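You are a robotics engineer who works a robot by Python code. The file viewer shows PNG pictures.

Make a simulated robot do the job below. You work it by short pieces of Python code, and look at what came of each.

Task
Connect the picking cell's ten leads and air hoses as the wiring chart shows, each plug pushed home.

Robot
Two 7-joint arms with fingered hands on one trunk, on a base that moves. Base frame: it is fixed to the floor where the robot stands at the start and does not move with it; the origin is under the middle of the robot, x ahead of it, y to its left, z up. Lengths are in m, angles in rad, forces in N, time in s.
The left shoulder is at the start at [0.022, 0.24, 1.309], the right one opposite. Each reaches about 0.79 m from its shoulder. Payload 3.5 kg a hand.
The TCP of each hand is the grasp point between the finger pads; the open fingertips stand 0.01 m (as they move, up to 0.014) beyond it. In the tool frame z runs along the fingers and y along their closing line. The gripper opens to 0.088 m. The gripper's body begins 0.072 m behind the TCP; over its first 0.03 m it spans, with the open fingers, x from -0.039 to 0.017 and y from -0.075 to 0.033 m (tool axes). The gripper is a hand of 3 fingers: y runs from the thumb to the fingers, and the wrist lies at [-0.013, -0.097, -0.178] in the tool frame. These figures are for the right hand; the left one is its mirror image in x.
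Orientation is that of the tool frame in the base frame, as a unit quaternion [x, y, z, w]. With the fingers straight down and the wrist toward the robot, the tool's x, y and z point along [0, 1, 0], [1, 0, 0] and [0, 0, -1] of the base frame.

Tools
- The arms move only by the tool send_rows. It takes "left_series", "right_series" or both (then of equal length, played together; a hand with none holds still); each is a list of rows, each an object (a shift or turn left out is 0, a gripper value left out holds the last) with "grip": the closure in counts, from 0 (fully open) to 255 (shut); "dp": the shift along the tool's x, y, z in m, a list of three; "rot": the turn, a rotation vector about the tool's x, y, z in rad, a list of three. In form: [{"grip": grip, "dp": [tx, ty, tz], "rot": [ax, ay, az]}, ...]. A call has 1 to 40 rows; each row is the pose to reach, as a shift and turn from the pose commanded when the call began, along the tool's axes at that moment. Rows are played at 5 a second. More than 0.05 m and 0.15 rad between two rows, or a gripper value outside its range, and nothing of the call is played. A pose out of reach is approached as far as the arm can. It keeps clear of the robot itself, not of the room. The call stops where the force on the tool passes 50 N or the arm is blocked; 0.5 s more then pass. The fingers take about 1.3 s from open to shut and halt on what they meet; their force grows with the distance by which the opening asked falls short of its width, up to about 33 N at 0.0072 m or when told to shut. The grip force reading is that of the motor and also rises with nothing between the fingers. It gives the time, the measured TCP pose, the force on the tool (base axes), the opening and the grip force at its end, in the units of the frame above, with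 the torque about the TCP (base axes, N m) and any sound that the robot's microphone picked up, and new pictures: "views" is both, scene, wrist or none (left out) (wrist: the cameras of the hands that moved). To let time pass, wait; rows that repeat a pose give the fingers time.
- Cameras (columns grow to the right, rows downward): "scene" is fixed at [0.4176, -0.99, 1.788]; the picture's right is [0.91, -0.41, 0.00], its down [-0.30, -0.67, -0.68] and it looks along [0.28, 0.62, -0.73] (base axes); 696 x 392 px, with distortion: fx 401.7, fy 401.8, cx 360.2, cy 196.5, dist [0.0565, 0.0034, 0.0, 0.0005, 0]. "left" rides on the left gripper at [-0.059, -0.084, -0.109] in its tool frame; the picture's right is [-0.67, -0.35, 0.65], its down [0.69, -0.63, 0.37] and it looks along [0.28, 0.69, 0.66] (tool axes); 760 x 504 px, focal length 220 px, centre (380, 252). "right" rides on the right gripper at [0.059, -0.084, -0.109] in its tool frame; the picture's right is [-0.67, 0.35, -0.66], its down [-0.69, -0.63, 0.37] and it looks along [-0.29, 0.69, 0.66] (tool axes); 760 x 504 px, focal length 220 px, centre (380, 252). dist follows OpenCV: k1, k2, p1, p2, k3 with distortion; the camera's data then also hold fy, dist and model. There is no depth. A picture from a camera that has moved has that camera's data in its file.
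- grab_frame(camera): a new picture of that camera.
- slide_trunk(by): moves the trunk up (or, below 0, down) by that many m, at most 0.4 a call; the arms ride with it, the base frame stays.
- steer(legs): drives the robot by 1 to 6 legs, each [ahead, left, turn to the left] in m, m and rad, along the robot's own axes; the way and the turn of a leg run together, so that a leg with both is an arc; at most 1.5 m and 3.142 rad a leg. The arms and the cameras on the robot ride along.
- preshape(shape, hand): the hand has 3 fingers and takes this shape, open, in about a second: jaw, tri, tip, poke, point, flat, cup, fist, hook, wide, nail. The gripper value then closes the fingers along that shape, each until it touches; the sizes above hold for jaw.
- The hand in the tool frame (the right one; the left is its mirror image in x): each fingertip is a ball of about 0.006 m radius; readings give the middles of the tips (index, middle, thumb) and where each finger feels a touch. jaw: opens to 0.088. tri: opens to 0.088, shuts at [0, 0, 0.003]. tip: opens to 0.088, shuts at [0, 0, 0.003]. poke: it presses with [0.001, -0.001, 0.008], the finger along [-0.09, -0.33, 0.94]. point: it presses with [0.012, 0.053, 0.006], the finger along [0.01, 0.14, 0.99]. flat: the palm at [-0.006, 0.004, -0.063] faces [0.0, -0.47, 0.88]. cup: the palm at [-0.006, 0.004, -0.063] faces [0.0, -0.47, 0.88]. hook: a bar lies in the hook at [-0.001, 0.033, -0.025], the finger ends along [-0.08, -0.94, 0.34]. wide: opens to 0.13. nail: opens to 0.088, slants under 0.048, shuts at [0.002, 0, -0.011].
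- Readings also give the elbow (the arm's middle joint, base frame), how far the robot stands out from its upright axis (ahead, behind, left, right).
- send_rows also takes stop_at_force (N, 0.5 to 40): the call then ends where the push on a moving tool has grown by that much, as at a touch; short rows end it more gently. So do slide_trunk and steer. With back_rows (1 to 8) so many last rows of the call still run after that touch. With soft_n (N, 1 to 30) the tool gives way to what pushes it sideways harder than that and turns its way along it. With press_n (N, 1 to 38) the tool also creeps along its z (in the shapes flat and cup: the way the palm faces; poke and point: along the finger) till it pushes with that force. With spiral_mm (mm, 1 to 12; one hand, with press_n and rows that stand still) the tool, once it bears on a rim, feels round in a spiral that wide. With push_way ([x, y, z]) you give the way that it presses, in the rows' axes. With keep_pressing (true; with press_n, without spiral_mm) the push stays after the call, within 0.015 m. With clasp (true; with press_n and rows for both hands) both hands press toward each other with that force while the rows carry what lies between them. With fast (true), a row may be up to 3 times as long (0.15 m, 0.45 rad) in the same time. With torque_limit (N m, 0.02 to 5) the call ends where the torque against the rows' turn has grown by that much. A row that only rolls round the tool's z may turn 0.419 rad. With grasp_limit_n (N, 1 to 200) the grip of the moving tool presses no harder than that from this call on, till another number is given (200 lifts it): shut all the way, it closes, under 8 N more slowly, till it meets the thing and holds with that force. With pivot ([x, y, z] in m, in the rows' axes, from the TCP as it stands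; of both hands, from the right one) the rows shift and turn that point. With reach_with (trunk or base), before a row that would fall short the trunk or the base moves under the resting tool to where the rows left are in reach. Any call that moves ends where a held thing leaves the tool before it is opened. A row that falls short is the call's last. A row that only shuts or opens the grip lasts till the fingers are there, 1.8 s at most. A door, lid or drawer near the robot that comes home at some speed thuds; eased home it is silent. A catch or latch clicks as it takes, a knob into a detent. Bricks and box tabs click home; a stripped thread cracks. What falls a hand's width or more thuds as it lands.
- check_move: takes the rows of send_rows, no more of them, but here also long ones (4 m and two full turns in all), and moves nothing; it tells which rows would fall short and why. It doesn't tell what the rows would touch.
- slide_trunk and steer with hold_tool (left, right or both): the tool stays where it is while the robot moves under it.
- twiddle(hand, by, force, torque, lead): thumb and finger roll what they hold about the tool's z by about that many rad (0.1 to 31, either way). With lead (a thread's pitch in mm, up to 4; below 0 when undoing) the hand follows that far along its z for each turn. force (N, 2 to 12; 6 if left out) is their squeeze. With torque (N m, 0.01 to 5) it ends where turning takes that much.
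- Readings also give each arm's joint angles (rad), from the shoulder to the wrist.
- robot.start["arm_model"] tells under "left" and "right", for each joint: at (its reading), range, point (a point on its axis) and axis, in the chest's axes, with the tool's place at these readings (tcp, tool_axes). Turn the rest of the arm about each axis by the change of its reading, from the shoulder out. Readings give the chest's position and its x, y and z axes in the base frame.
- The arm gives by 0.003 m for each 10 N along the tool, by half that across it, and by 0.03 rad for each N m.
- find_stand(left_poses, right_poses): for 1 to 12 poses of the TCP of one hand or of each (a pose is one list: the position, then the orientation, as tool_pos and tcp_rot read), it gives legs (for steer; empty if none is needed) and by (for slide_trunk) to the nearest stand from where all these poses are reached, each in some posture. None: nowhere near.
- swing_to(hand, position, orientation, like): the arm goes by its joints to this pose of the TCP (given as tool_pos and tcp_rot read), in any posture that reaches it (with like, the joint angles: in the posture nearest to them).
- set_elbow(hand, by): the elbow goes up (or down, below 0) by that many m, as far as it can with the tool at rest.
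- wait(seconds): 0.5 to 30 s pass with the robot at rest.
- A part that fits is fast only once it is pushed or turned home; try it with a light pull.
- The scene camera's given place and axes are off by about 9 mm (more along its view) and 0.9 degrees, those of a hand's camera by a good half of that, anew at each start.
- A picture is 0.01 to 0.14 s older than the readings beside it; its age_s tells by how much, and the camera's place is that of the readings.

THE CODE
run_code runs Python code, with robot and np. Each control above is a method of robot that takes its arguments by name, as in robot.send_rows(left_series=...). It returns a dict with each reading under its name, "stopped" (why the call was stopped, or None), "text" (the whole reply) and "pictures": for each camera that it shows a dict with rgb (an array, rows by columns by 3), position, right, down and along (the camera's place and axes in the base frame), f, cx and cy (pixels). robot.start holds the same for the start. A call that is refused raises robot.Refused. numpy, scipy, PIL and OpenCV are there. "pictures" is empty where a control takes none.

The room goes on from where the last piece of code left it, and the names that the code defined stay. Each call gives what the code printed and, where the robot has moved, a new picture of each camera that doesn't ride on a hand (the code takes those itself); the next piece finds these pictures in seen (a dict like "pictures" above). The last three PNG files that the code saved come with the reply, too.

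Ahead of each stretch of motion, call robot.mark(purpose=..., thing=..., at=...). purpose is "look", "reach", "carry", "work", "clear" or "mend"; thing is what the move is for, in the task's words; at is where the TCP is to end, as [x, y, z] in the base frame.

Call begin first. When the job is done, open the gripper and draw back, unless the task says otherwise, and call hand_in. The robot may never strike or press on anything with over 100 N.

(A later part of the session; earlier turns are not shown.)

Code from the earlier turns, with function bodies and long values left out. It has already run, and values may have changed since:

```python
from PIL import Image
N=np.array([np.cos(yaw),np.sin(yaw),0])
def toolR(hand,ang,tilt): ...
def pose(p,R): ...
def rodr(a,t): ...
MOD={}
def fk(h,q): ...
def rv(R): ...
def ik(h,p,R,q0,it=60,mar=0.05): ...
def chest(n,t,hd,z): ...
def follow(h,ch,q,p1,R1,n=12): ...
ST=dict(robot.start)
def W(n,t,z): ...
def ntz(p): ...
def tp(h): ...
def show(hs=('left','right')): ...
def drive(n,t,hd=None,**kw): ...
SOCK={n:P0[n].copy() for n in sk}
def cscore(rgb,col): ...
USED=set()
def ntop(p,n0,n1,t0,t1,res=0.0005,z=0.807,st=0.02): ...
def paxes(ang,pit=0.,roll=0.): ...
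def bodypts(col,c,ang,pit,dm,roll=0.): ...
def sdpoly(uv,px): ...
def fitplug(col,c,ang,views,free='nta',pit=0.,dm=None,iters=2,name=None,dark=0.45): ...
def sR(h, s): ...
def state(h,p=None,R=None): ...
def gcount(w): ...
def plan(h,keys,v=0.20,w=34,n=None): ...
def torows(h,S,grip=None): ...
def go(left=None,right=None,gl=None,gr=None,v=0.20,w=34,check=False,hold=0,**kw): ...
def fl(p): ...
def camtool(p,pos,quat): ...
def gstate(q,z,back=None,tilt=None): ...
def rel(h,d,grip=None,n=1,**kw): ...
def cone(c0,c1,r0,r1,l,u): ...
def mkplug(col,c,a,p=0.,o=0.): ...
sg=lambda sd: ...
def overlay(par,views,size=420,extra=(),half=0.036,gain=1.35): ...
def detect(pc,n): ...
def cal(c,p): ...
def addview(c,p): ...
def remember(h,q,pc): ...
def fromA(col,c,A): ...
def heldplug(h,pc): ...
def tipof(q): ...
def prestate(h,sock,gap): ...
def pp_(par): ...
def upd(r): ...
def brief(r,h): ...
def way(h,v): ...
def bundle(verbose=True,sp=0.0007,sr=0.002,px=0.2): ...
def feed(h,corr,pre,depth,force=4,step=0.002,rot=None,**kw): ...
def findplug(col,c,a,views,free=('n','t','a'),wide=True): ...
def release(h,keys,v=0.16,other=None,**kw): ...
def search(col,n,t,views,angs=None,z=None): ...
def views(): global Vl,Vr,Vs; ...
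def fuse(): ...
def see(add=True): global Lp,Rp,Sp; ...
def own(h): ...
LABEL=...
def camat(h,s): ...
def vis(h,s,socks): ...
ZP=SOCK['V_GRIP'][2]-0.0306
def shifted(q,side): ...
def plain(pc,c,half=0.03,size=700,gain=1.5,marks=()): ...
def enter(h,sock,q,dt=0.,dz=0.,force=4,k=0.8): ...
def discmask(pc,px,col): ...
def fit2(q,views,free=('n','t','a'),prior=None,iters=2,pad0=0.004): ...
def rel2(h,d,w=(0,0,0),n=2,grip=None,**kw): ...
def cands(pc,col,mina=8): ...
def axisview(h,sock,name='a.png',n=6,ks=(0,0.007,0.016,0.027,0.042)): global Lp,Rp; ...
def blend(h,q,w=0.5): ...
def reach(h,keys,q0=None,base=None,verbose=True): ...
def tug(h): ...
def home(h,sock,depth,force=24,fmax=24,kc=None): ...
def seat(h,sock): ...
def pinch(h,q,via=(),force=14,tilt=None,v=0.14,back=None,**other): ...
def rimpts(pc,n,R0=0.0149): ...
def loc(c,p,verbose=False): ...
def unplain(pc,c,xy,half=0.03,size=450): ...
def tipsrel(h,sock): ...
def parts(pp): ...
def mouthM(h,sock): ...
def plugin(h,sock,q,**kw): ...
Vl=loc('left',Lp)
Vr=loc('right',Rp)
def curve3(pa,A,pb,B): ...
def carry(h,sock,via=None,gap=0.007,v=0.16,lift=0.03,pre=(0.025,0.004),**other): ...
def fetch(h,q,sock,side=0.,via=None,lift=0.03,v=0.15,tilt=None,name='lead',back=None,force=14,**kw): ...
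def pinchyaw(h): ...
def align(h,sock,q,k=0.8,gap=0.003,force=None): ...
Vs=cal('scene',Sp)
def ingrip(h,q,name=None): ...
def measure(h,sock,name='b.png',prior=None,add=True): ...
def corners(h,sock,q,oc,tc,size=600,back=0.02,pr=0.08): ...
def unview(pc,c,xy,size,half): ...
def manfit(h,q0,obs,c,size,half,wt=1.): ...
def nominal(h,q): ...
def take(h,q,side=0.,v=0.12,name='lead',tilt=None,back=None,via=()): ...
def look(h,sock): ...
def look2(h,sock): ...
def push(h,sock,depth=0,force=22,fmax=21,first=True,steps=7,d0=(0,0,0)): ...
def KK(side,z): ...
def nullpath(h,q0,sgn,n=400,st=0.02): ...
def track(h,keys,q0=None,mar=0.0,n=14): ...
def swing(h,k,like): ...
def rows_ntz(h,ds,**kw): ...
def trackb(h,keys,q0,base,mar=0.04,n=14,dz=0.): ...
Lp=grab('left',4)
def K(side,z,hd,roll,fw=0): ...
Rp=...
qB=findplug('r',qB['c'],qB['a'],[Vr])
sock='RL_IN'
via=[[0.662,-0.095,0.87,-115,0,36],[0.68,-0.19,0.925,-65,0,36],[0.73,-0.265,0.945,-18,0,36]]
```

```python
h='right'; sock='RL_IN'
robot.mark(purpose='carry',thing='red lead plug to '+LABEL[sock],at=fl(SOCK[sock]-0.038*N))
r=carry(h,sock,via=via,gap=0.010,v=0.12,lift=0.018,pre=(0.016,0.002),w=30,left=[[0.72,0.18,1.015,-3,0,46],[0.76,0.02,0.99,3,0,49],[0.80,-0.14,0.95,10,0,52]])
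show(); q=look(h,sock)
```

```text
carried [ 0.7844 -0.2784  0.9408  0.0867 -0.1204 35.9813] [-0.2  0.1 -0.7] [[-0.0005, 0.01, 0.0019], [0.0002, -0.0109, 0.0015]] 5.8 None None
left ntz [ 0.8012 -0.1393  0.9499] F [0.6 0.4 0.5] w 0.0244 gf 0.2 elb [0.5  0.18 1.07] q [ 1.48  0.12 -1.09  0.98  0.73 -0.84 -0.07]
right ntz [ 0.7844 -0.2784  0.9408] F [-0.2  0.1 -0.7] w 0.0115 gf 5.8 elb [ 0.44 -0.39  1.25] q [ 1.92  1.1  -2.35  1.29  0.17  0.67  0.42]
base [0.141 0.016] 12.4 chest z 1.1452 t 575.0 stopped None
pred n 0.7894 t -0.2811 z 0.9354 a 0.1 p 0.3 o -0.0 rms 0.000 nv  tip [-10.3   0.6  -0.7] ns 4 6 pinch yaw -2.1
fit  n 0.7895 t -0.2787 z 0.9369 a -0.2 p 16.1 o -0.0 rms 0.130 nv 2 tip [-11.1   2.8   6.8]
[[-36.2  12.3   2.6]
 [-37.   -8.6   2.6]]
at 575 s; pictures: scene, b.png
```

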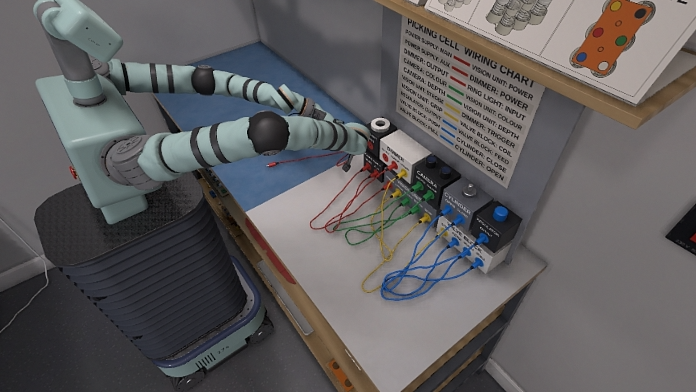

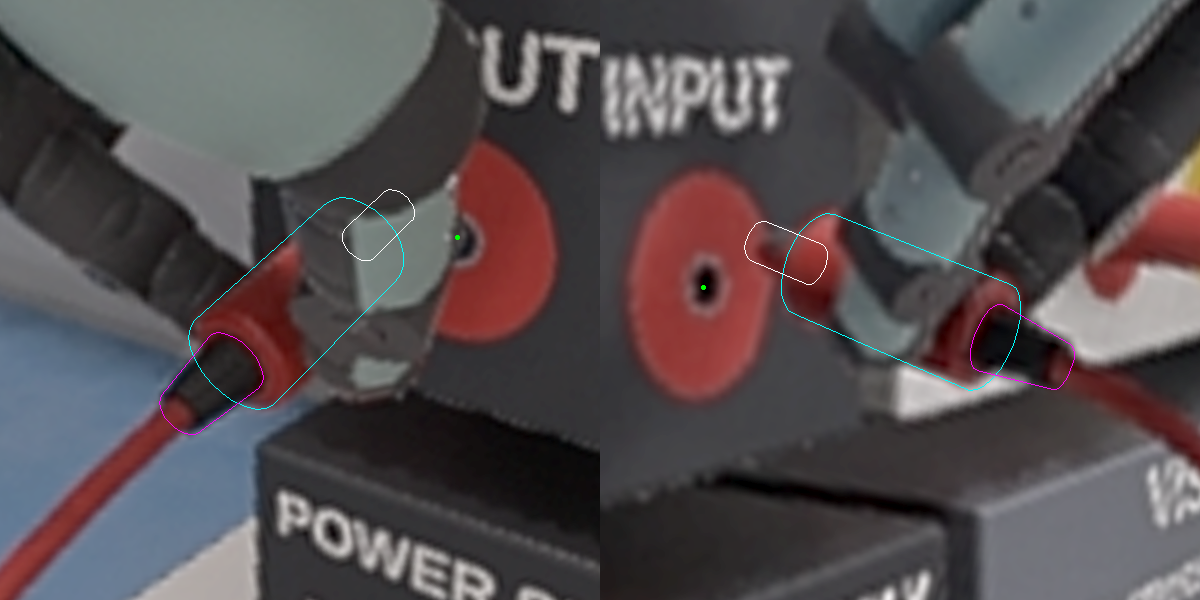

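```python
o,t=own(h); c=q['c']
Image.fromarray(np.hstack([plain(o,c,size=700,half=0.036,gain=1.5),plain(t,c,size=700,half=0.036,gain=1.9)])).save('a.png')
```

```text
at 575 s; pictures: a.png
```

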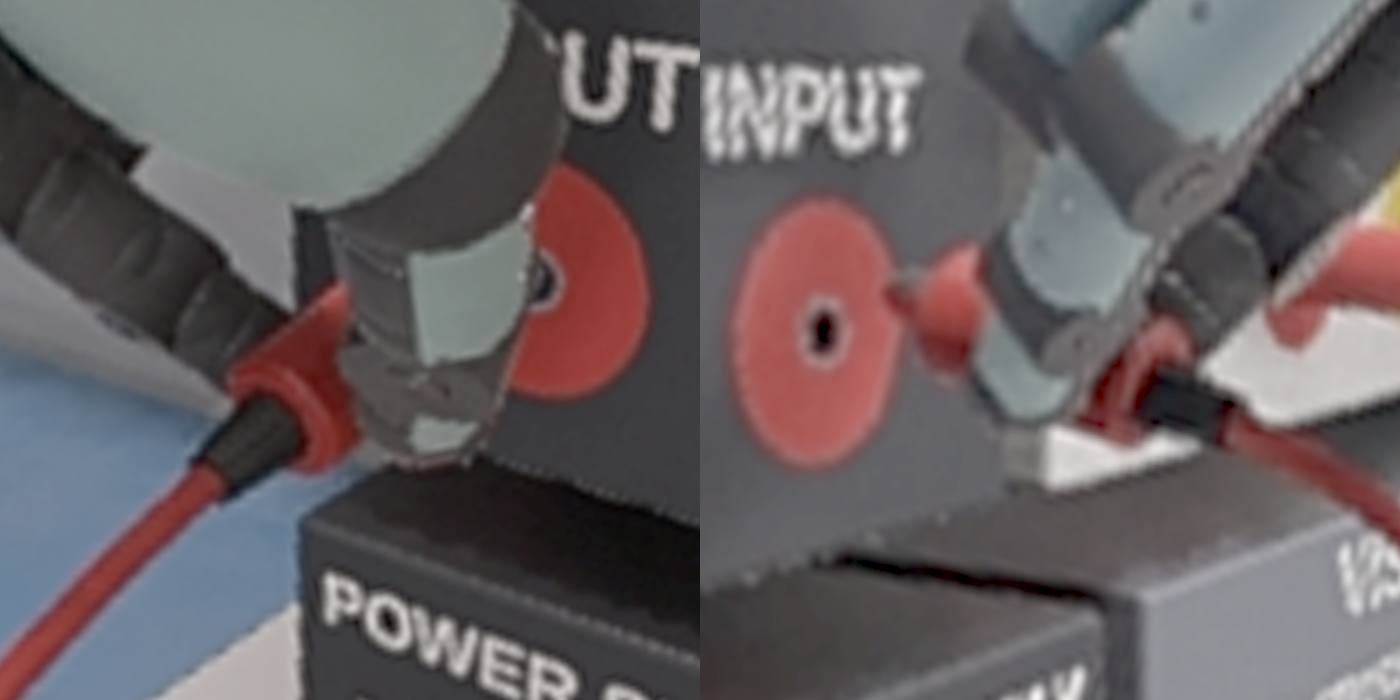

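```python
qm=manfit(h,q,[(o,-0.0228,(210,483)),(o,-0.013,(278,420)),(t,0.022,(197,290)),(t,0.013,(252,311)),(t,-0.013,(460,387)),(t,-0.0228,(528,420))],c,700,0.036)
print(pp_(qm),(1000*ntz(tipof(qm)-SOCK[sock])).round(1)); overlay(qm,[o,t],size=600,extra=[SOCK[sock]],half=0.036).save('b.png')
```

```text
[ 0.2  0.2  0.5  0.1 -0.1 -0.1  0.2  0.2  0.2 -0.4 -0.4 -0.2  0.4  0.4
 -0.3 -0.5 -0.4 -0.2 -0.1]
n 0.7899 t -0.2800 z 0.9367 a -3.8 p 14.0 o 0.0 rms 0.313 nv  [-10.5   0.2   5.8]
at 575 s; pictures: b.png
```

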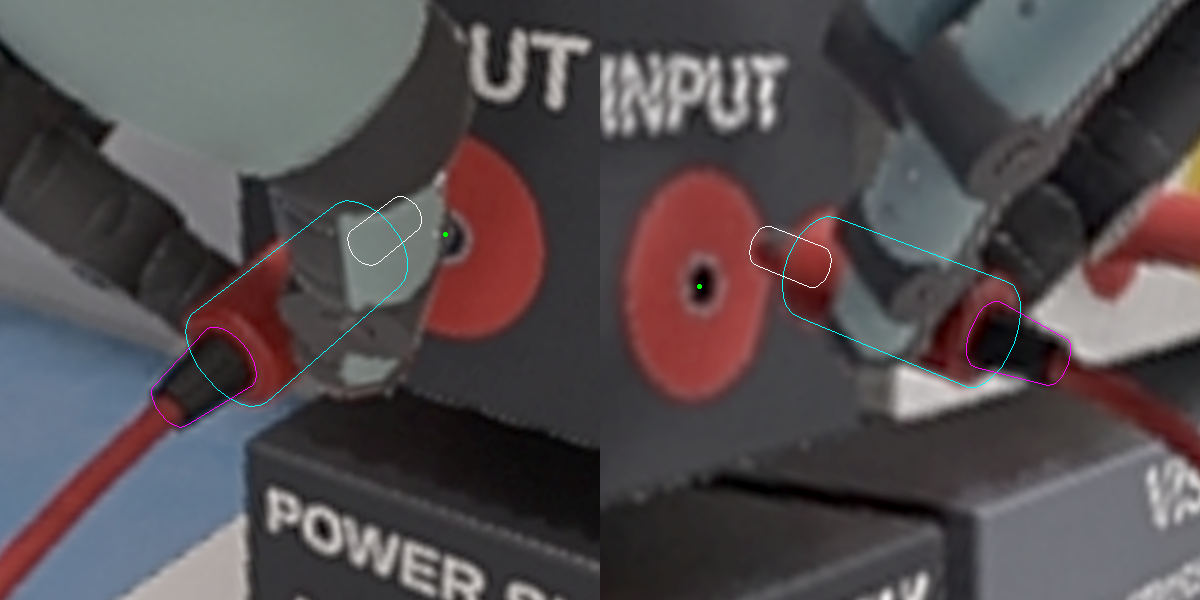

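```python
q2,dep=enter(h,sock,qm); q3=look2(h,sock); show()
```

```text
Traceback (most recent call last):
  File "code227", line 1, in <module>
    q2,dep=enter(h,sock,qm); q3=look2(h,sock); show()
           ~~~~~^^^^^^^^^^^
  File "code39", line 5, in enter
    r=feed(h,(-e[1]+dt,-e[2]+dz),max(0.0005,-e[0]-0.003),-e[0]+q['pin']-0.003,force=force,rot=w); print('fed',ntz(ST[h+'_ft_force']).round(1),(r['stopped'] or '')[:20],r.get('heard'))
  File "code27", line 10, in feed
    return upd(robot.send_rows(**{h+'_series':rows},stop_at_force=force,**kw))
               ~~~~~~~~~~~~~~~^^^^^^^^^^^^^^^^^^^^^^^^^^^^^^^^^^^^^^^^^^^^^^^
Refused: row 1 steps farther than a row can; nothing moved
at 575 s; pictures: scene
```

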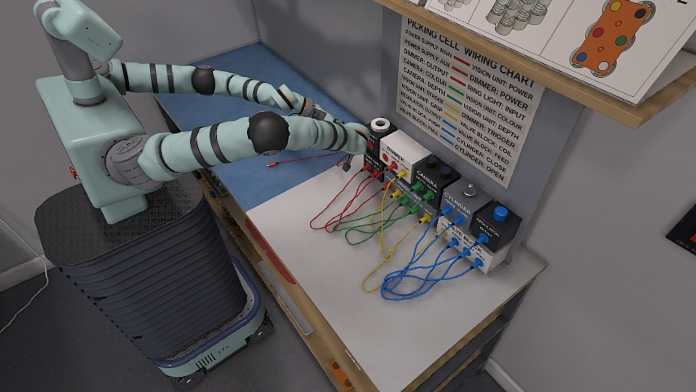

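```python
r=align(h,sock,qm,k=0.85,gap=0.003); q3=look2(h,sock); show()
o,t=own(h); c=q3['c']
Image.fromarray(np.hstack([plain(o,c,size=700,half=0.036,gain=1.5),plain(t,c,size=700,half=0.036,gain=1.9)])).save('a.png')
```

```text
F [ 0.5 -0.3 -0.6] M [ 0.01  0.02 -0.03] gf 6.0 [[0.0, 0.0104, 0.0032], [0.0002, -0.0109, 0.0015]]  HEARD None
pred n 0.7965 t -0.2815 z 0.9355 a -0.6 p 2.0 o -0.2 rms 0.000 nv  [-3.3 -0.1  0. ] [[-29.9  10.8   1. ]
 [-29.6 -10.5   2.3]]
left ntz [ 0.8007 -0.1402  0.9495] F [-0.4 -0.2 -0.5] w 0.0244 gf 0.1 elb [0.5  0.18 1.08] q [ 1.47  0.12 -1.09  0.98  0.72 -0.84 -0.08]
right ntz [ 0.7911 -0.2813  0.94  ] F [ 0.5 -0.3 -0.6] w 0.0115 gf 6.0 elb [ 0.47 -0.37  1.22] q [ 1.83  0.98 -2.27  0.96 -0.18  1.07  0.62]
base [0.141 0.016] 12.4 chest z 1.1457 t 576.0 stopped None
at 576 s; pictures: scene, b.png, a.png
```

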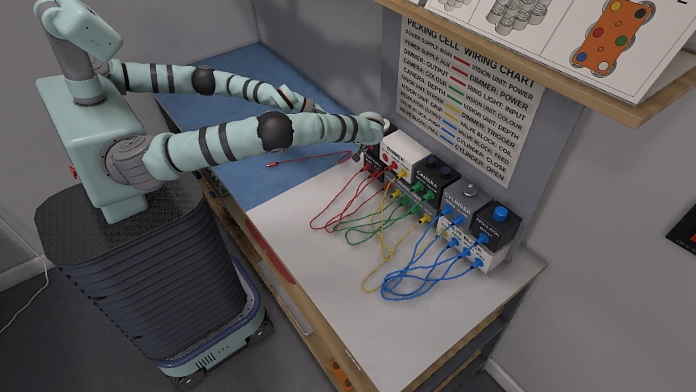

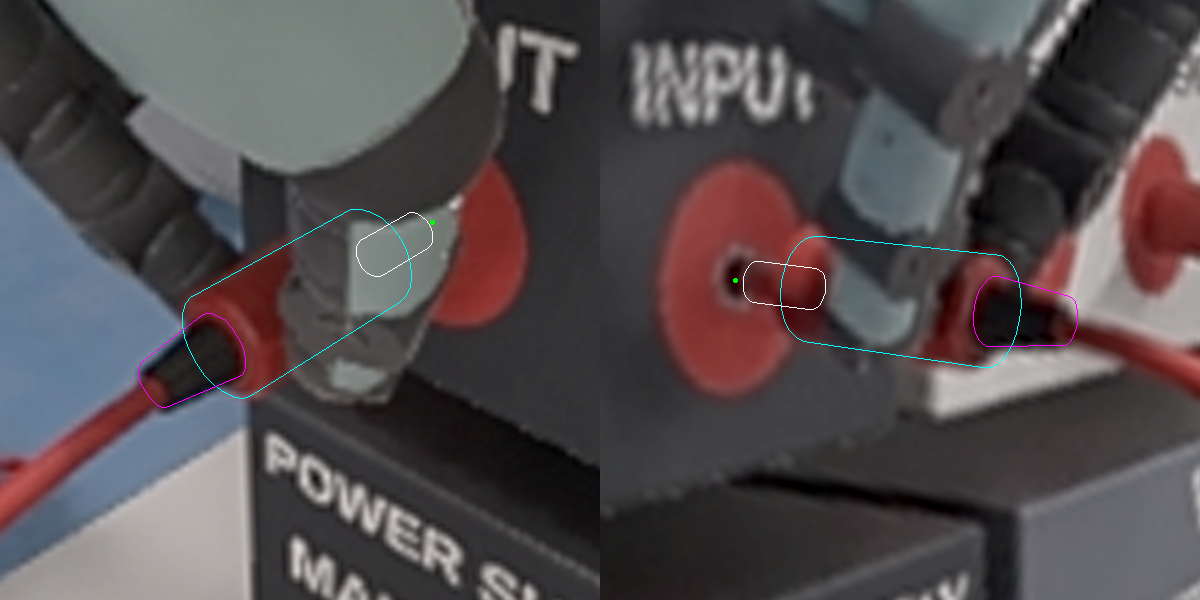

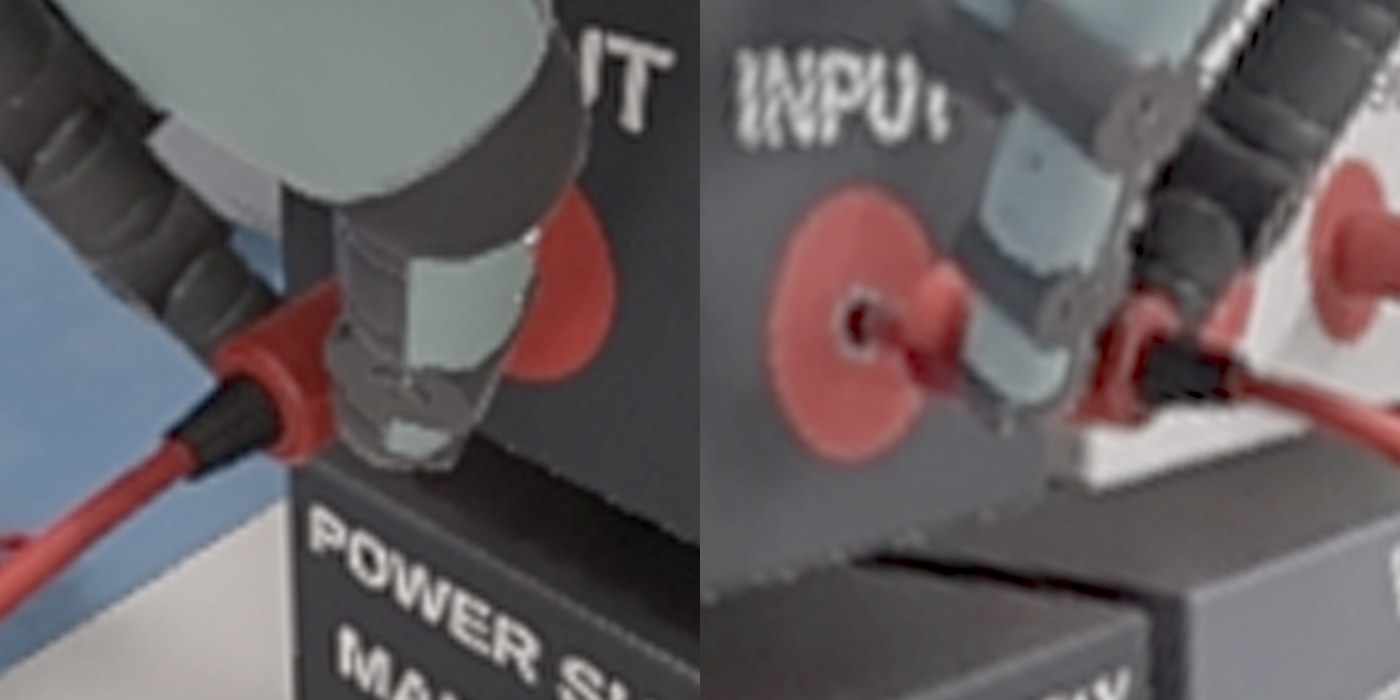

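```python
qm=manfit(h,q3,[(o,-0.0228,(183,458)),(o,-0.013,(262,405)),(t,0.022,(187,322)),(t,0.013,(242,327)),(t,-0.013,(448,360)),(t,-0.0228,(533,378))],c,700,0.036)
print(pp_(qm),(1000*ntz(tipof(qm)-SOCK[sock])).round(1))
e=1000*ntz(tipof(qm)-SOCK[sock])
if abs(e[1])<2.5 and abs(e[2])<2.5 and abs(np.degrees(qm['p']))<8:
    q2,dep=enter(h,sock,qm,k=0.5); q3=look2(h,sock); show()
```

```text
[ 0.4  0.3  0.6  0.1  0.1  0.1  0.3  0.4  0.4 -0.4 -0.4 -0.3 -0.3 -0.2
 -0.6 -0.2 -0.1 -0.2  0. ]
n 0.7971 t -0.2818 z 0.9357 a -2.2 p 4.1 o 0.0 rms 0.328 nv  [-2.7 -1.   1. ]
fed [-3.1 -0.7  0.1] stopped in row 7 (ri None
pred n 0.8046 t -0.2812 z 0.9349 a -0.8 p 1.9 o -0.2 rms 0.000 nv  tip [ 4.9  0.1 -0.6] ns 4 7 pinch yaw -0.2
fit  n 0.8020 t -0.2815 z 0.9362 a -6.9 p 9.2 o -0.2 rms 0.153 nv 2 tip [ 1.8 -2.5  3.5]
pred n 0.8046 t -0.2812 z 0.9349 a -0.8 p 1.9 o -0.2 rms 0.000 nv  [ 4.9  0.1 -0.6] [[-22.9  11.4   0.1]
 [-22.9  -9.1   0.4]]
left ntz [ 0.8005 -0.1404  0.95  ] F [ 0.2 -0.9  0.9] w 0.0244 gf 0.0 elb [0.49 0.18 1.08] q [ 1.47  0.11 -1.09  0.98  0.72 -0.84 -0.08]
right ntz [ 0.7985 -0.2809  0.9393] F [-3.1 -0.7  0.1] w 0.0115 gf 12.1 elb [ 0.48 -0.36  1.2 ] q [ 1.76  0.92 -2.17  0.8  -0.31  1.22  0.64]
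base [0.141 0.016] 12.4 chest z 1.1472 t 578.2 stopped stopped in row 7 (right hand): the force on the tool changed by as much as was asked; the commanded pose now lies on the row's line, as far along as the tool got
at 578 s; pictures: scene, b.png
```

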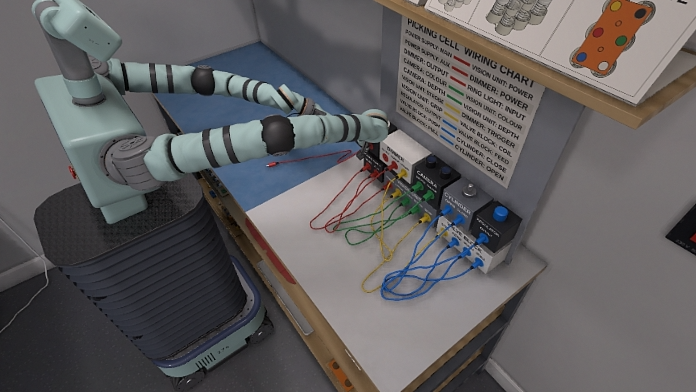

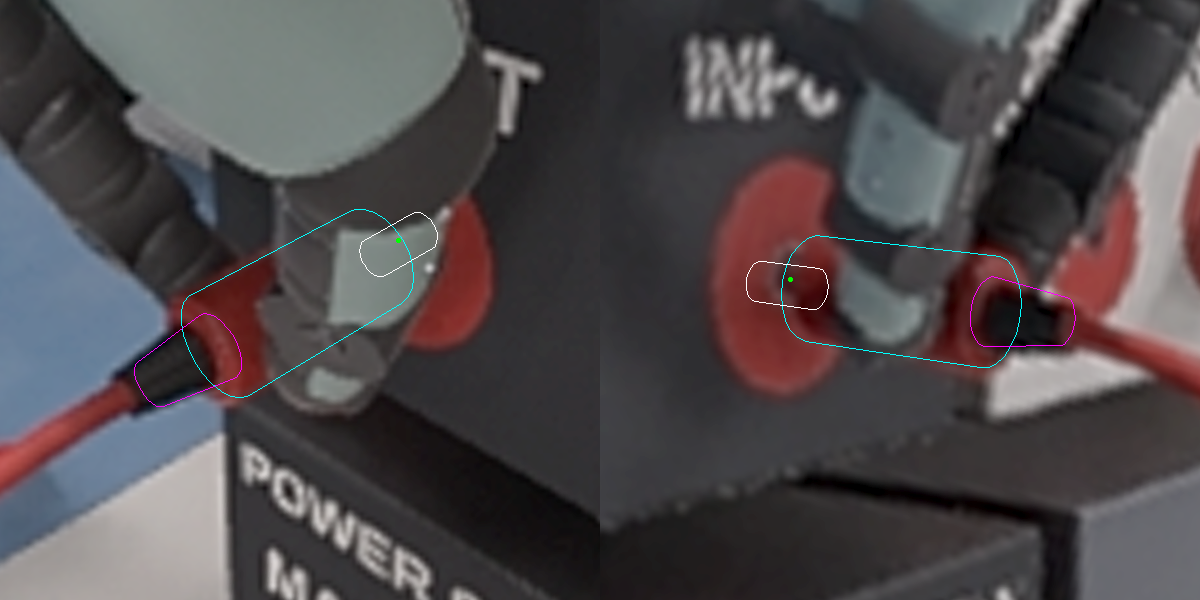

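```python
o,t=own(h); c=q3['c']; mk=[SOCK[sock]-k*N for k in (0,0.006,0.032,0.042)]
Image.fromarray(np.hstack([plain(o,c,size=700,half=0.036,gain=1.5,marks=mk),plain(t,c,size=700,half=0.036,gain=1.9,marks=mk)])).save('a.png')
```

```text
at 578 s; pictures: a.png
```

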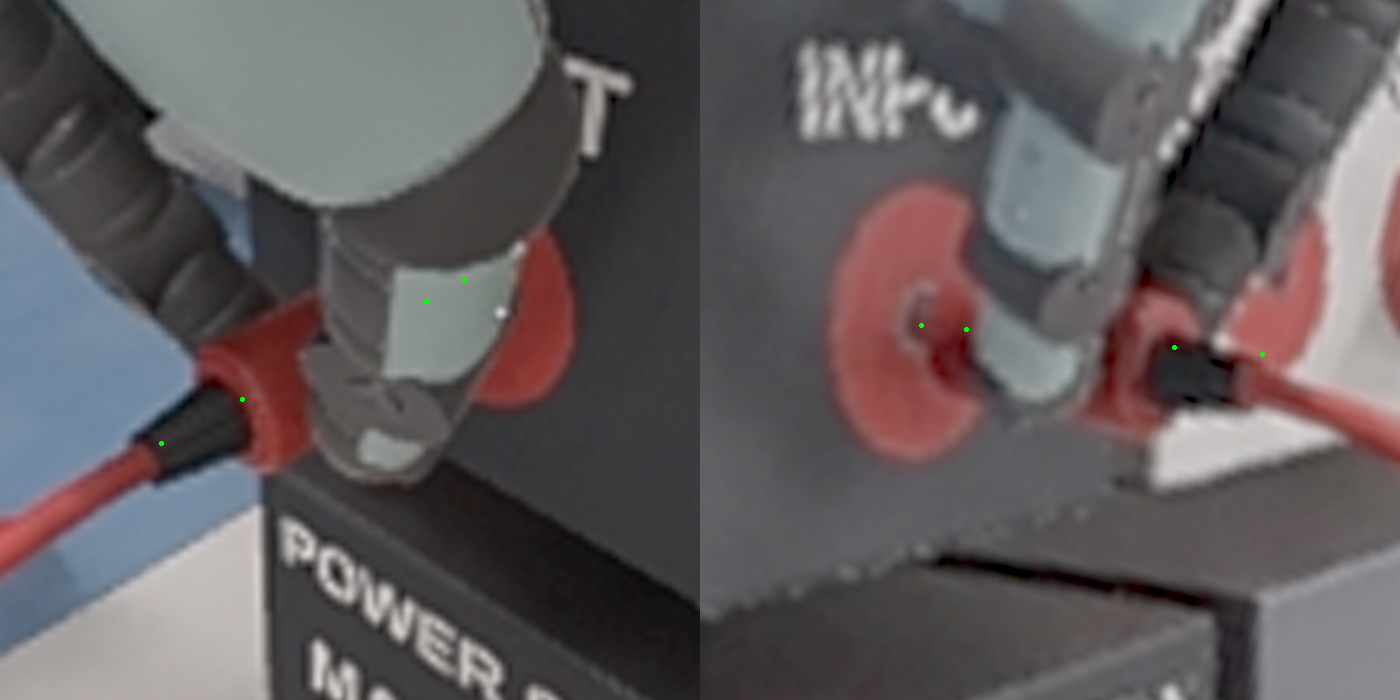

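```python
qs,heard=push(h,sock,first=True,d0=(0,0,0.0008)); print(heard); show()
```

```text
step 0 F [-9.9  1.  -0.6] M [ 0.05 -0.    0.05] gf 22.4 tips [0.0005, 0.01, 0.0028] [0.0036, -0.0083, 0.0009] gap 20.2 None None
 step 1 F [-10.2   0.7   0.4] M [-0.01 -0.01 -0.02] gf 22.6 tips [0.0005, 0.01, 0.0028] [0.0036, -0.0083, 0.0009] gap 14.2 None snap
seat [-13.6  -1.1  -0.2] 0.148
snap
left ntz [ 0.7996 -0.1404  0.9502] F [-0.5 -0.3  0.2] w 0.0244 gf 0.2 elb [0.5  0.18 1.08] q [ 1.47  0.11 -1.09  0.97  0.72 -0.83 -0.09]
right ntz [ 0.8069 -0.2833  0.9411] F [-10.2   0.7   0.4] w 0.0096 gf 22.6 elb [ 0.49 -0.33  1.17] q [ 1.68  0.8  -2.17  0.51 -0.38  1.49  0.48]
base [0.141 0.016] 12.4 chest z 1.1476 t 579.9 stopped None
at 580 s; pictures: scene, c.png
```

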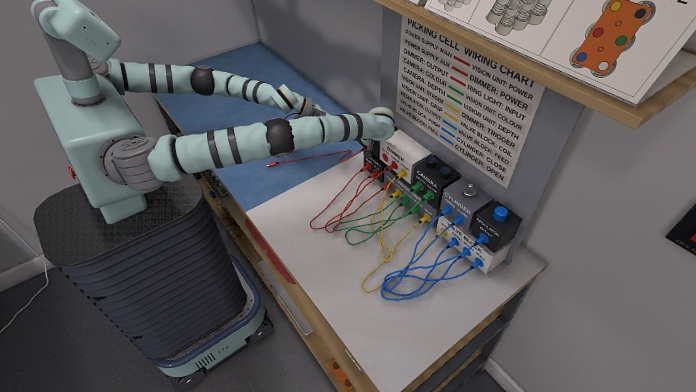

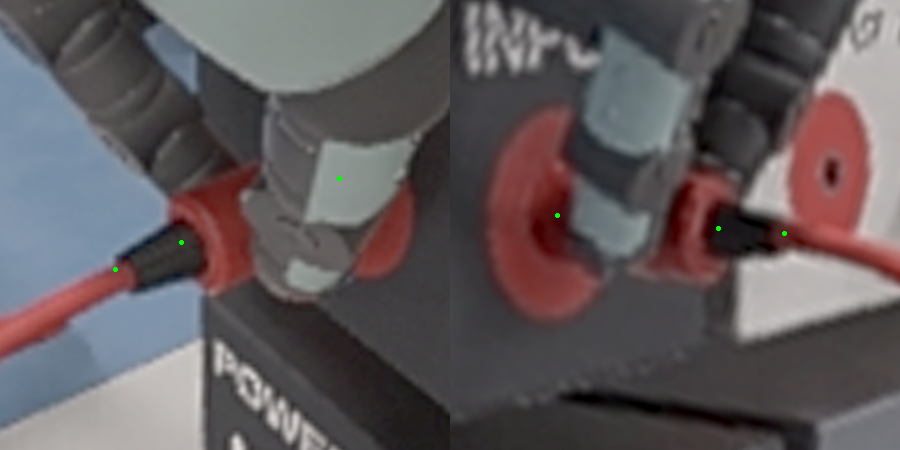

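```python
tug(h); qs=seat(h,sock); USED.add(sock)
print(cands(Vs,'r'),cands(Vl,'r'),cands(Vr,'r'))
Image.fromarray(np.hstack([Lp['rgb'],Rp['rgb']])).save('a.png')
```

```text
pull [ 5.  -0.7  0.3] None
seat [-13.9  -1.8  -0.9] 0.164
[([0.577, -0.027], 255)] [([0.723, -0.694], 145), ([0.757, -0.775], 394), ([0.765, -0.102], 497)] [([0.663, -0.298], 888), ([0.576, -0.025], 372), ([0.718, -0.338], 669), ([0.759, -0.384], 485), ([0.809, -0.42], 689)]
at 581 s; pictures: scene, c.png, a.png
```

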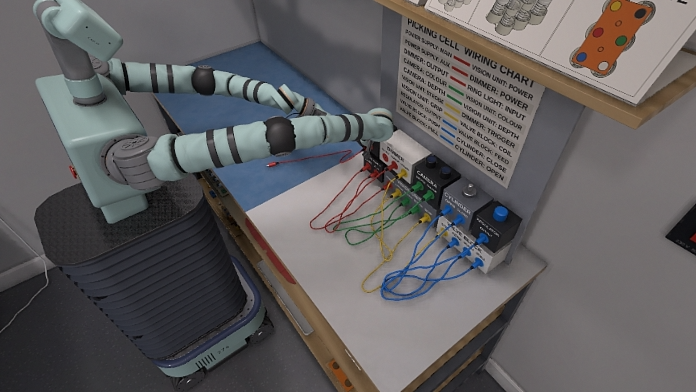

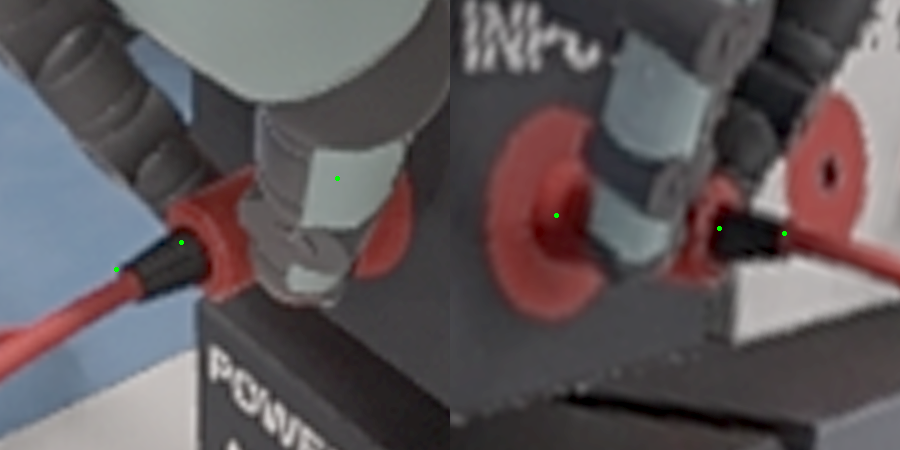

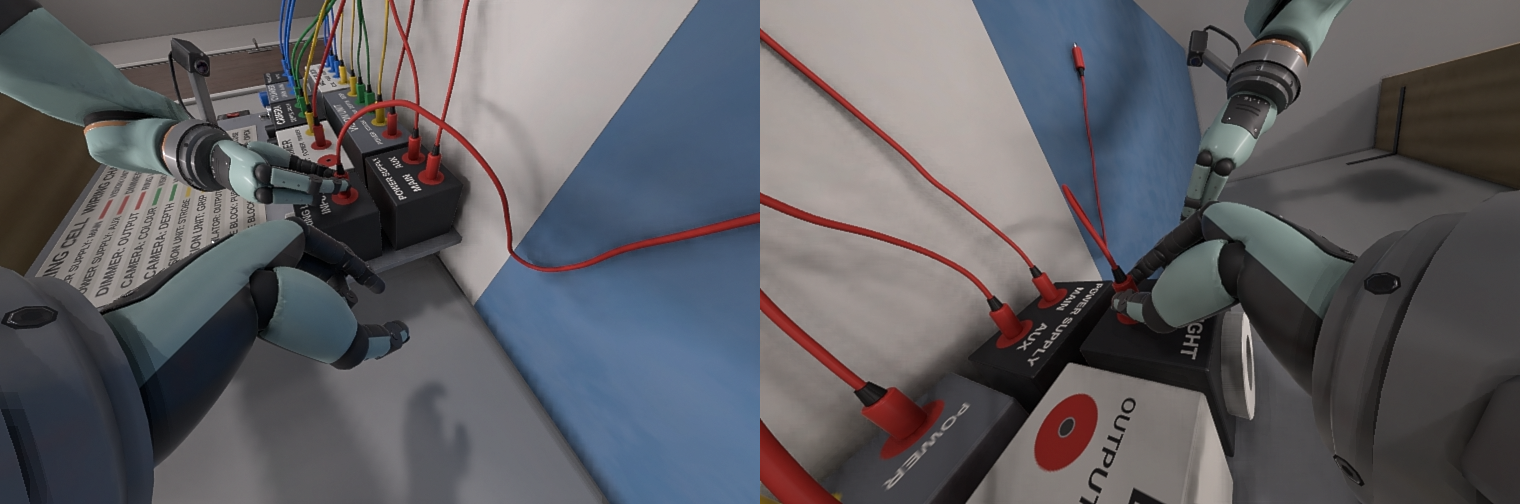

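```python
qA=findplug('r',W(0.576,-0.026,ZP),np.radians(158),[Vr]); print(pp_(qA))
ntop(Vr,0.50,0.90,-0.30,0.05,res=0.0006).save('a.png')
for hh in ('left','right'): print(hh,[j['range'] for j in robot.start['arm_model'][hh]['joints']] if 'joints' in robot.start['arm_model'][hh] else robot.start['arm_model'][hh].keys())
```

```text
n 0.5790 t -0.0254 z 0.8060 a 163.3 p 0.0 o 0.0 rms 0.166 nv 1
left dict_keys(['at', 'range', 'point', 'axis', 'slides', 'tcp', 'tool_axes'])
right dict_keys(['at', 'range', 'point', 'axis', 'slides', 'tcp', 'tool_axes'])
at 581 s; pictures: a.png
```

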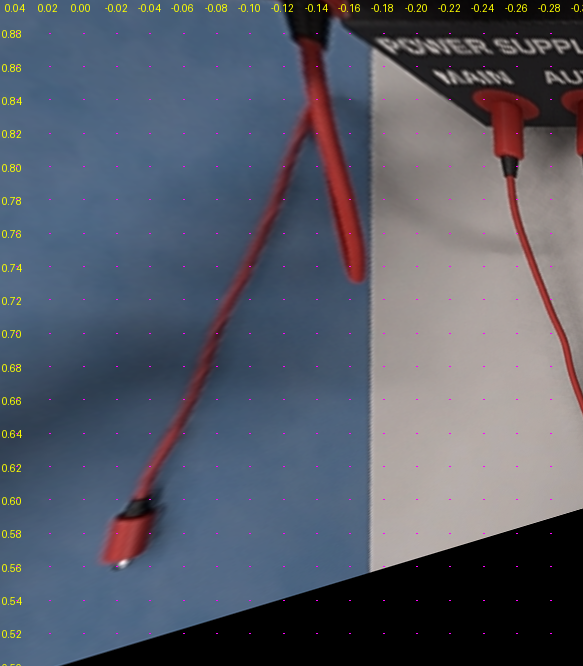

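```python
print(MOD['left']['rng'].round(2).tolist()); print(MOD['right']['rng'].round(2).tolist())
qA['a']=np.radians(160)
ql=np.array(ST['left_joint angles'])
def pickkeys(base,tilt,sg=1,a=160):
    q_=dict(n=0.578,t=-0.026,a=np.radians(a))
    return [[0.68,base+0.05*sg,1.0,20*sg,0,42],[0.62,-0.03-0.03*sg,0.96,80*sg,0,tilt],[0.59,-0.03,0.90,130*sg,0,tilt],gstate(q_,0.85,back=0.016,tilt=tilt),gstate(q_,0.8105,tilt=tilt)]
for base in (-0.30,-0.25,-0.20,-0.15,-0.10):
  for tilt in (22,30,36):
    keys=pickkeys(base,tilt)+[[0.60,-0.10,0.88,120,0,tilt],[0.66,-0.25,0.94,60,0,tilt],[0.76,-0.355,0.945,5,0,tilt],[0.807,-0.3575,0.94,0,0,tilt-8]]
    o=trackb('left',keys,ql,base); print(base,tilt,[float(x[0]) for x in o],o[4][1:],o[-1][1:])
```

```text
[[-1.15, 2.97], [-0.4, 2.57], [-2.57, 2.57], [0.03, 2.51], [-2.86, 2.86], [-2.86, 2.86], [-3.0, 3.0]]
[[-1.15, 2.97], [-0.4, 2.57], [-2.57, 2.57], [0.03, 2.51], [-2.86, 2.86], [-2.86, 2.86], [-3.0, 3.0]]
-0.3 22 [0.0, 0.0, 0.1, 0.3, 0.0, 0.3, 0.0, 0.2, 2.5] ([1.66, 0.82, -2.0, 1.7, 2.01, -1.91, 2.96], [0.5, 0.05, 1.17]) ([1.69, 0.09, -1.11, 0.19, 2.28, -1.26, -1.03], [0.5, -0.17, 1.14])
-0.3 30 [0.0, 0.0, 0.1, 0.2, 0.0, 0.3, 0.0, 0.2, 0.1] ([1.54, 0.79, -1.84, 1.57, 2.15, -2.18, 2.95], [0.5, 0.05, 1.14]) ([1.57, 0.3, -1.12, 0.71, 1.99, -1.04, -0.84], [0.52, -0.1, 1.12])
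-0.3 36 [0.0, 0.1, 0.3, 0.3, 0.0, 0.3, 0.1, 0.2, 0.1] ([1.49, 0.75, -1.78, 1.47, 2.25, -2.33, 2.95], [0.5, 0.04, 1.12]) ([1.54, 0.37, -1.17, 0.88, 1.85, -0.91, -0.78], [0.52, -0.07, 1.12])
-0.25 22 [0.0, 0.0, 0.1, 0.1, 0.0, 0.3, 0.0, 0.2, 17.4] ([1.78, 0.64, -2.12, 1.64, 2.13, -1.78, 2.96], [0.51, 0.04, 1.19]) ([1.7, 0.05, -1.2, 0.27, 2.27, -1.14, -0.96], [0.5, -0.13, 1.14])
-0.25 30 [0.0, 0.1, 0.2, 0.0, 0.0, 0.3, 0.0, 0.3, 0.3] ([1.65, 0.63, -1.96, 1.51, 2.25, -2.07, 2.96], [0.51, 0.05, 1.15]) ([1.67, 0.03, -1.05, 0.29, 2.05, -1.07, -1.01], [0.5, -0.13, 1.13])
-0.25 36 [0.0, 0.3, 0.2, 0.3, 0.0, 0.3, 0.1, 0.3, 0.2] ([1.59, 0.6, -1.89, 1.4, 2.34, -2.25, 2.95], [0.51, 0.04, 1.13]) ([1.6, 0.19, -1.15, 0.66, 1.86, -0.9, -0.83], [0.51, -0.08, 1.12])
-0.2 22 [0.0, 0.1, 0.2, 0.1, 0.0, 0.3, 0.0, 0.3, 35.1] ([1.84, 0.47, -2.16, 1.55, 2.25, -1.74, 2.96], [0.52, 0.04, 1.19]) ([1.74, -0.01, -1.38, 0.28, 2.38, -1.01, -0.93], [0.49, -0.1, 1.14])
-0.2 30 [0.0, 0.2, 0.1, 0.0, 0.0, 0.3, 0.0, 0.3, 18.9] ([1.71, 0.48, -2.01, 1.41, 2.35, -2.04, 2.96], [0.52, 0.05, 1.15]) ([1.7, -0.03, -1.14, 0.3, 2.04, -0.96, -0.95], [0.49, -0.1, 1.13])
-0.2 36 [0.0, 0.2, 0.1, 0.3, 0.0, 0.3, 0.0, 0.2, 6.3] ([1.65, 0.44, -1.95, 1.3, 2.44, -2.21, 2.95], [0.52, 0.04, 1.13]) ([1.71, -0.1, -1.03, 0.19, 1.92, -0.91, -1.06], [0.48, -0.12, 1.13])
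-0.15 22 [0.0, 0.1, 0.1, 0.0, 0.0, 0.3, 0.0, 2.5, 55.9] ([1.86, 0.33, -2.16, 1.43, 2.36, -1.76, 2.96], [0.52, 0.04, 1.19]) ([1.7, -0.09, -1.02, 0.3, 1.93, -0.98, -0.83], [0.48, -0.06, 1.13])
-0.15 30 [0.0, 0.3, 0.1, 0.1, 0.0, 0.3, 0.0, 0.2, 40.6] ([1.75, 0.32, -2.04, 1.29, 2.46, -2.04, 2.96], [0.52, 0.05, 1.15]) ([1.74, -0.09, -1.3, 0.31, 2.1, -0.84, -0.9], [0.48, -0.07, 1.13])
-0.15 36 [0.0, 0.2, 0.0, 0.3, 0.0, 0.3, 0.0, 0.2, 29.6] ([1.68, 0.29, -1.98, 1.16, 2.54, -2.22, 2.95], [0.52, 0.05, 1.13]) ([1.74, -0.1, -1.34, 0.32, 2.05, -0.75, -0.93], [0.48, -0.07, 1.13])
-0.1 22 [0.0, 0.1, 0.1, 0.0, 0.0, 0.3, 0.0, 29.1, 79.4] ([1.87, 0.18, -2.15, 1.28, 2.47, -1.82, 2.96], [0.51, 0.05, 1.17]) ([1.65, -0.2, -0.53, 0.31, 1.36, -0.99, -0.77], [0.47, -0.03, 1.12])
-0.1 30 [0.0, 0.2, 0.0, 0.2, 0.0, 0.3, 0.0, 17.1, 64.7] ([1.76, 0.16, -2.04, 1.11, 2.56, -2.09, 2.95], [0.51, 0.05, 1.14]) ([1.67, -0.22, -0.64, 0.29, 1.38, -0.88, -0.83], [0.46, -0.04, 1.12])
-0.1 36 [0.0, 0.2, 0.0, 0.3, 0.0, 0.3, 0.0, 6.9, 54.6] ([1.7, 0.12, -2.0, 0.96, 2.65, -2.27, 2.94], [0.5, 0.05, 1.12]) ([1.66, -0.22, -0.75, 0.31, 1.37, -0.8, -0.84], [0.46, -0.04, 1.12])
at 581 s; pictures: none, as the robot has not moved
```

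```python
kl=[[0.77,-0.06,0.985,14,0,49],[0.70,0.14,1.0,35,0,42],[0.64,0.28,0.99,70,0,37]]
kr=[[0.765,-0.28,0.99,0,0,38],[0.745,-0.27,1.005,-3,0,52]]
wl=track('left',kl,mar=0.04); print(wl); print(track('right',kr,mar=0.04))
for base in (-0.31,-0.34):
    keys=[[0.60,-0.04,0.91,125,0,36],gstate(qA,0.85,back=0.016,tilt=36),gstate(qA,0.8105,tilt=36),[0.60,-0.09,0.87,125,0,36],[0.65,-0.23,0.94,65,0,36],[0.76,-0.355,0.945,5,0,36],[0.807,-0.3575,0.94,0,0,22]]
    o=trackb('left',keys,wl[2],base); print(base,[float(x[0]) for x in o]); 
    for x in o: print('   ',x[1:])
go(left=kl,right=kr,check=True)
```

```text
(np.float64(0.0002978860878434545), np.float64(0.06334160717765136), array([ 0.99685203,  1.12692507, -0.7408667 ,  2.25252591,  1.28187295,
       -2.10477697,  1.24638128]), array([0.40113347, 0.48030461, 1.08705217]))
(np.float64(0.00029393623483035743), np.float64(0.10180546320015382), array([ 1.83668258,  1.46441636, -1.98396621,  1.76033869, -0.13728405,
        0.19820458,  0.65145863]), array([ 0.36966983, -0.46571509,  1.24589917]))
-0.31 [0.2, 0.3, 0.0, 0.2, 0.1, 0.2, 0.1]
    ([1.48, 0.95, -1.5, 1.93, 2.14, -2.71, 2.81], [0.47, 0.08, 1.15])
    ([1.56, 0.81, -1.78, 1.51, 2.34, -2.4, 2.96], [0.5, 0.04, 1.15])
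    ([1.46, 0.77, -1.75, 1.48, 2.23, -2.36, 2.94], [0.49, 0.04, 1.12])
    ([1.57, 0.76, -1.69, 1.8, 2.05, -2.49, 2.78], [0.5, 0.03, 1.14])
    ([1.4, 0.66, -1.26, 1.98, 1.29, -2.19, 1.63], [0.5, 0.01, 1.1])
    ([1.5, 0.58, -1.28, 1.42, 1.29, -0.8, -0.16], [0.51, -0.02, 1.12])
    ([1.56, 0.33, -1.11, 0.75, 1.98, -1.05, -0.83], [0.52, -0.1, 1.12])
-0.34 [0.2, 0.3, 0.0, 0.2, 0.1, 0.2, 0.1]
    ([1.38, 1.03, -1.41, 1.95, 2.07, -2.73, 2.74], [0.46, 0.08, 1.13])
    ([1.49, 0.89, -1.69, 1.54, 2.29, -2.47, 2.96], [0.48, 0.04, 1.14])
    ([1.38, 0.85, -1.65, 1.5, 2.18, -2.43, 2.93], [0.48, 0.04, 1.11])
    ([1.47, 0.85, -1.6, 1.85, 2.01, -2.56, 2.77], [0.49, 0.03, 1.13])
    ([1.31, 0.74, -1.19, 2.04, 1.24, -2.18, 1.55], [0.49, 0.01, 1.09])
    ([1.45, 0.65, -1.22, 1.48, 1.31, -0.82, -0.21], [0.5, -0.02, 1.11])
    ([1.52, 0.42, -1.09, 0.85, 1.98, -1.07, -0.82], [0.52, -0.1, 1.11])
15 rows: every row is in reach
left fingertips at the last pose, as now bent (base frame): [[0.582, 0.411, 0.988], [0.557, 0.394, 1.026], [0.545, 0.415, 0.988]]
right fingertips at the last pose, as now bent (base frame): [[0.783, -0.091, 1.003], [0.749, -0.109, 1.041], [0.786, -0.11, 1.004]]
at 581 s; pictures: scene
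```

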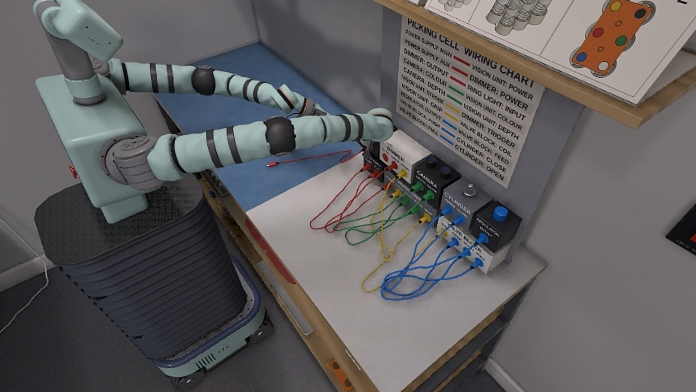

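```python
kr=[[0.768,-0.272,0.992,0,0,38],[0.755,-0.215,1.003,-3,0,58]]
robot.mark(purpose='clear',thing='ring light INPUT plug',at=fl(W(*kr[-1][:3])))
r=release('right',kr,other=dict(left=kl),v=0.17); print(r['stopped'],r.get('heard')); show()
if not r['stopped']:
    robot.mark(purpose='reach',thing='last red plug',at=fl(W(0.64,-0.035,0.99)))
    r=drive(0.137,-0.30); print(r['stopped'],r.get('heard')); show()
    see(); print(cands(Vs,'r'),cands(Vl,'r'))
    Image.fromarray(np.hstack([Lp['rgb'],Rp['rgb']])).save('a.png')
```

```text
None None
left ntz [0.6397 0.279  0.9892] F [-0.3  0.1  0.5] w 0.0244 gf 0.1 elb [0.4  0.48 1.09] q [ 1.02  1.14 -0.77  2.25  1.28 -2.09  1.25]
right ntz [ 0.7544 -0.216   1.0026] F [-0.4 -0.1  0.1] w 0.0256 gf 0.1 elb [ 0.39 -0.45  1.23] q [ 1.74  1.38 -1.85  1.84 -0.14 -0.06  0.72]
base [0.141 0.016] 12.4 chest z 1.1478 t 587.5 stopped None
None None
left ntz [ 0.6365 -0.0355  0.9898] F [-0.1 -0.5 -0.6] w 0.0244 gf 0.1 elb [0.39 0.17 1.1 ] q [ 1.02  1.14 -0.77  2.25  1.28 -2.08  1.25]
right ntz [ 0.7507 -0.5301  1.0018] F [-0.6 -1.   0.8] w 0.0256 gf 0.1 elb [ 0.38 -0.77  1.23] q [ 1.73  1.38 -1.84  1.84 -0.14 -0.06  0.72]
base [ 0.134 -0.298] 12.5 chest z 1.1458 t 590.1 stopped None
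[([0.577, -0.024], 115)] [([0.644, -0.051], 532), ([0.578, -0.026], 569)]
at 590 s; pictures: scene, a.png
```

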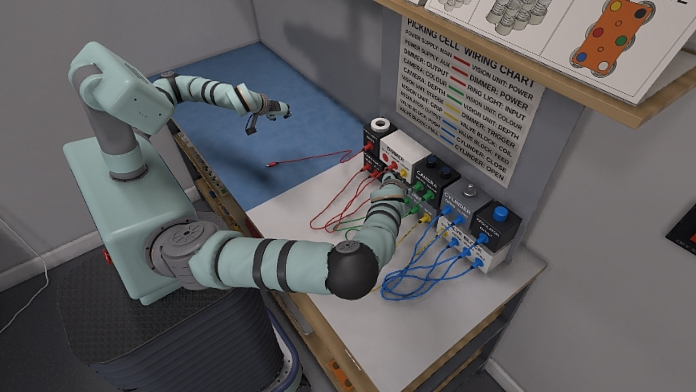

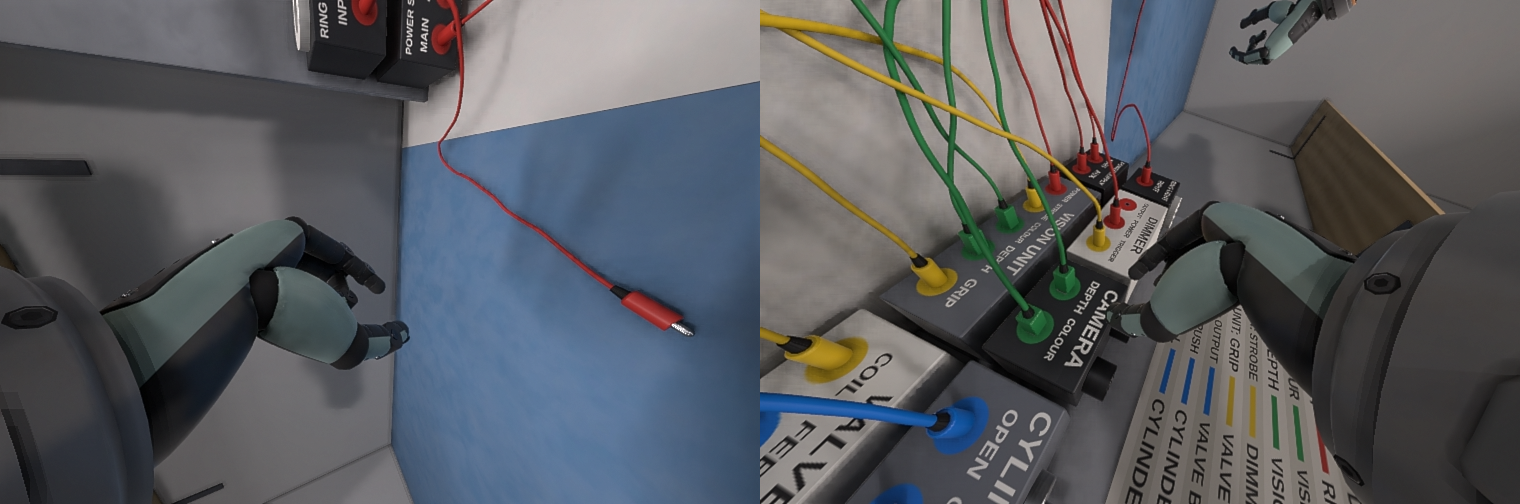

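```python
qA=findplug('r',W(0.578,-0.026,ZP),np.radians(160),[Vl]); print(pp_(qA),Vl['ns'])
overlay(qA,[Vl],size=500).save('a.png')
TL=34
hv=gstate(qA,0.85,back=0.016,tilt=TL); keys=[[0.605,-0.035,0.915,122,0,TL],hv]
print(track('left',keys+[gstate(qA,0.8105,tilt=TL)],mar=0.04)); go(left=keys+[gstate(qA,0.8105,tilt=TL)],check=True)
```

```text
n 0.5786 t -0.0256 z 0.8060 a 164.6 p 0.0 o 0.0 rms 0.071 nv 1 2
(np.float64(0.0002854227148492595), np.float64(0.14139123240583862), array([ 1.52347247,  0.74013457, -1.82404521,  1.43326544,  2.27529706,
       -2.26108027,  2.94755405]), array([0.49424821, 0.03875333, 1.12676927]))
19 rows: every row is in reach
left fingertips at the last pose, as now bent (base frame): [[0.576, 0.12, 0.808], [0.593, 0.097, 0.848], [0.575, 0.083, 0.809]]
at 590 s; pictures: scene, a.png
```

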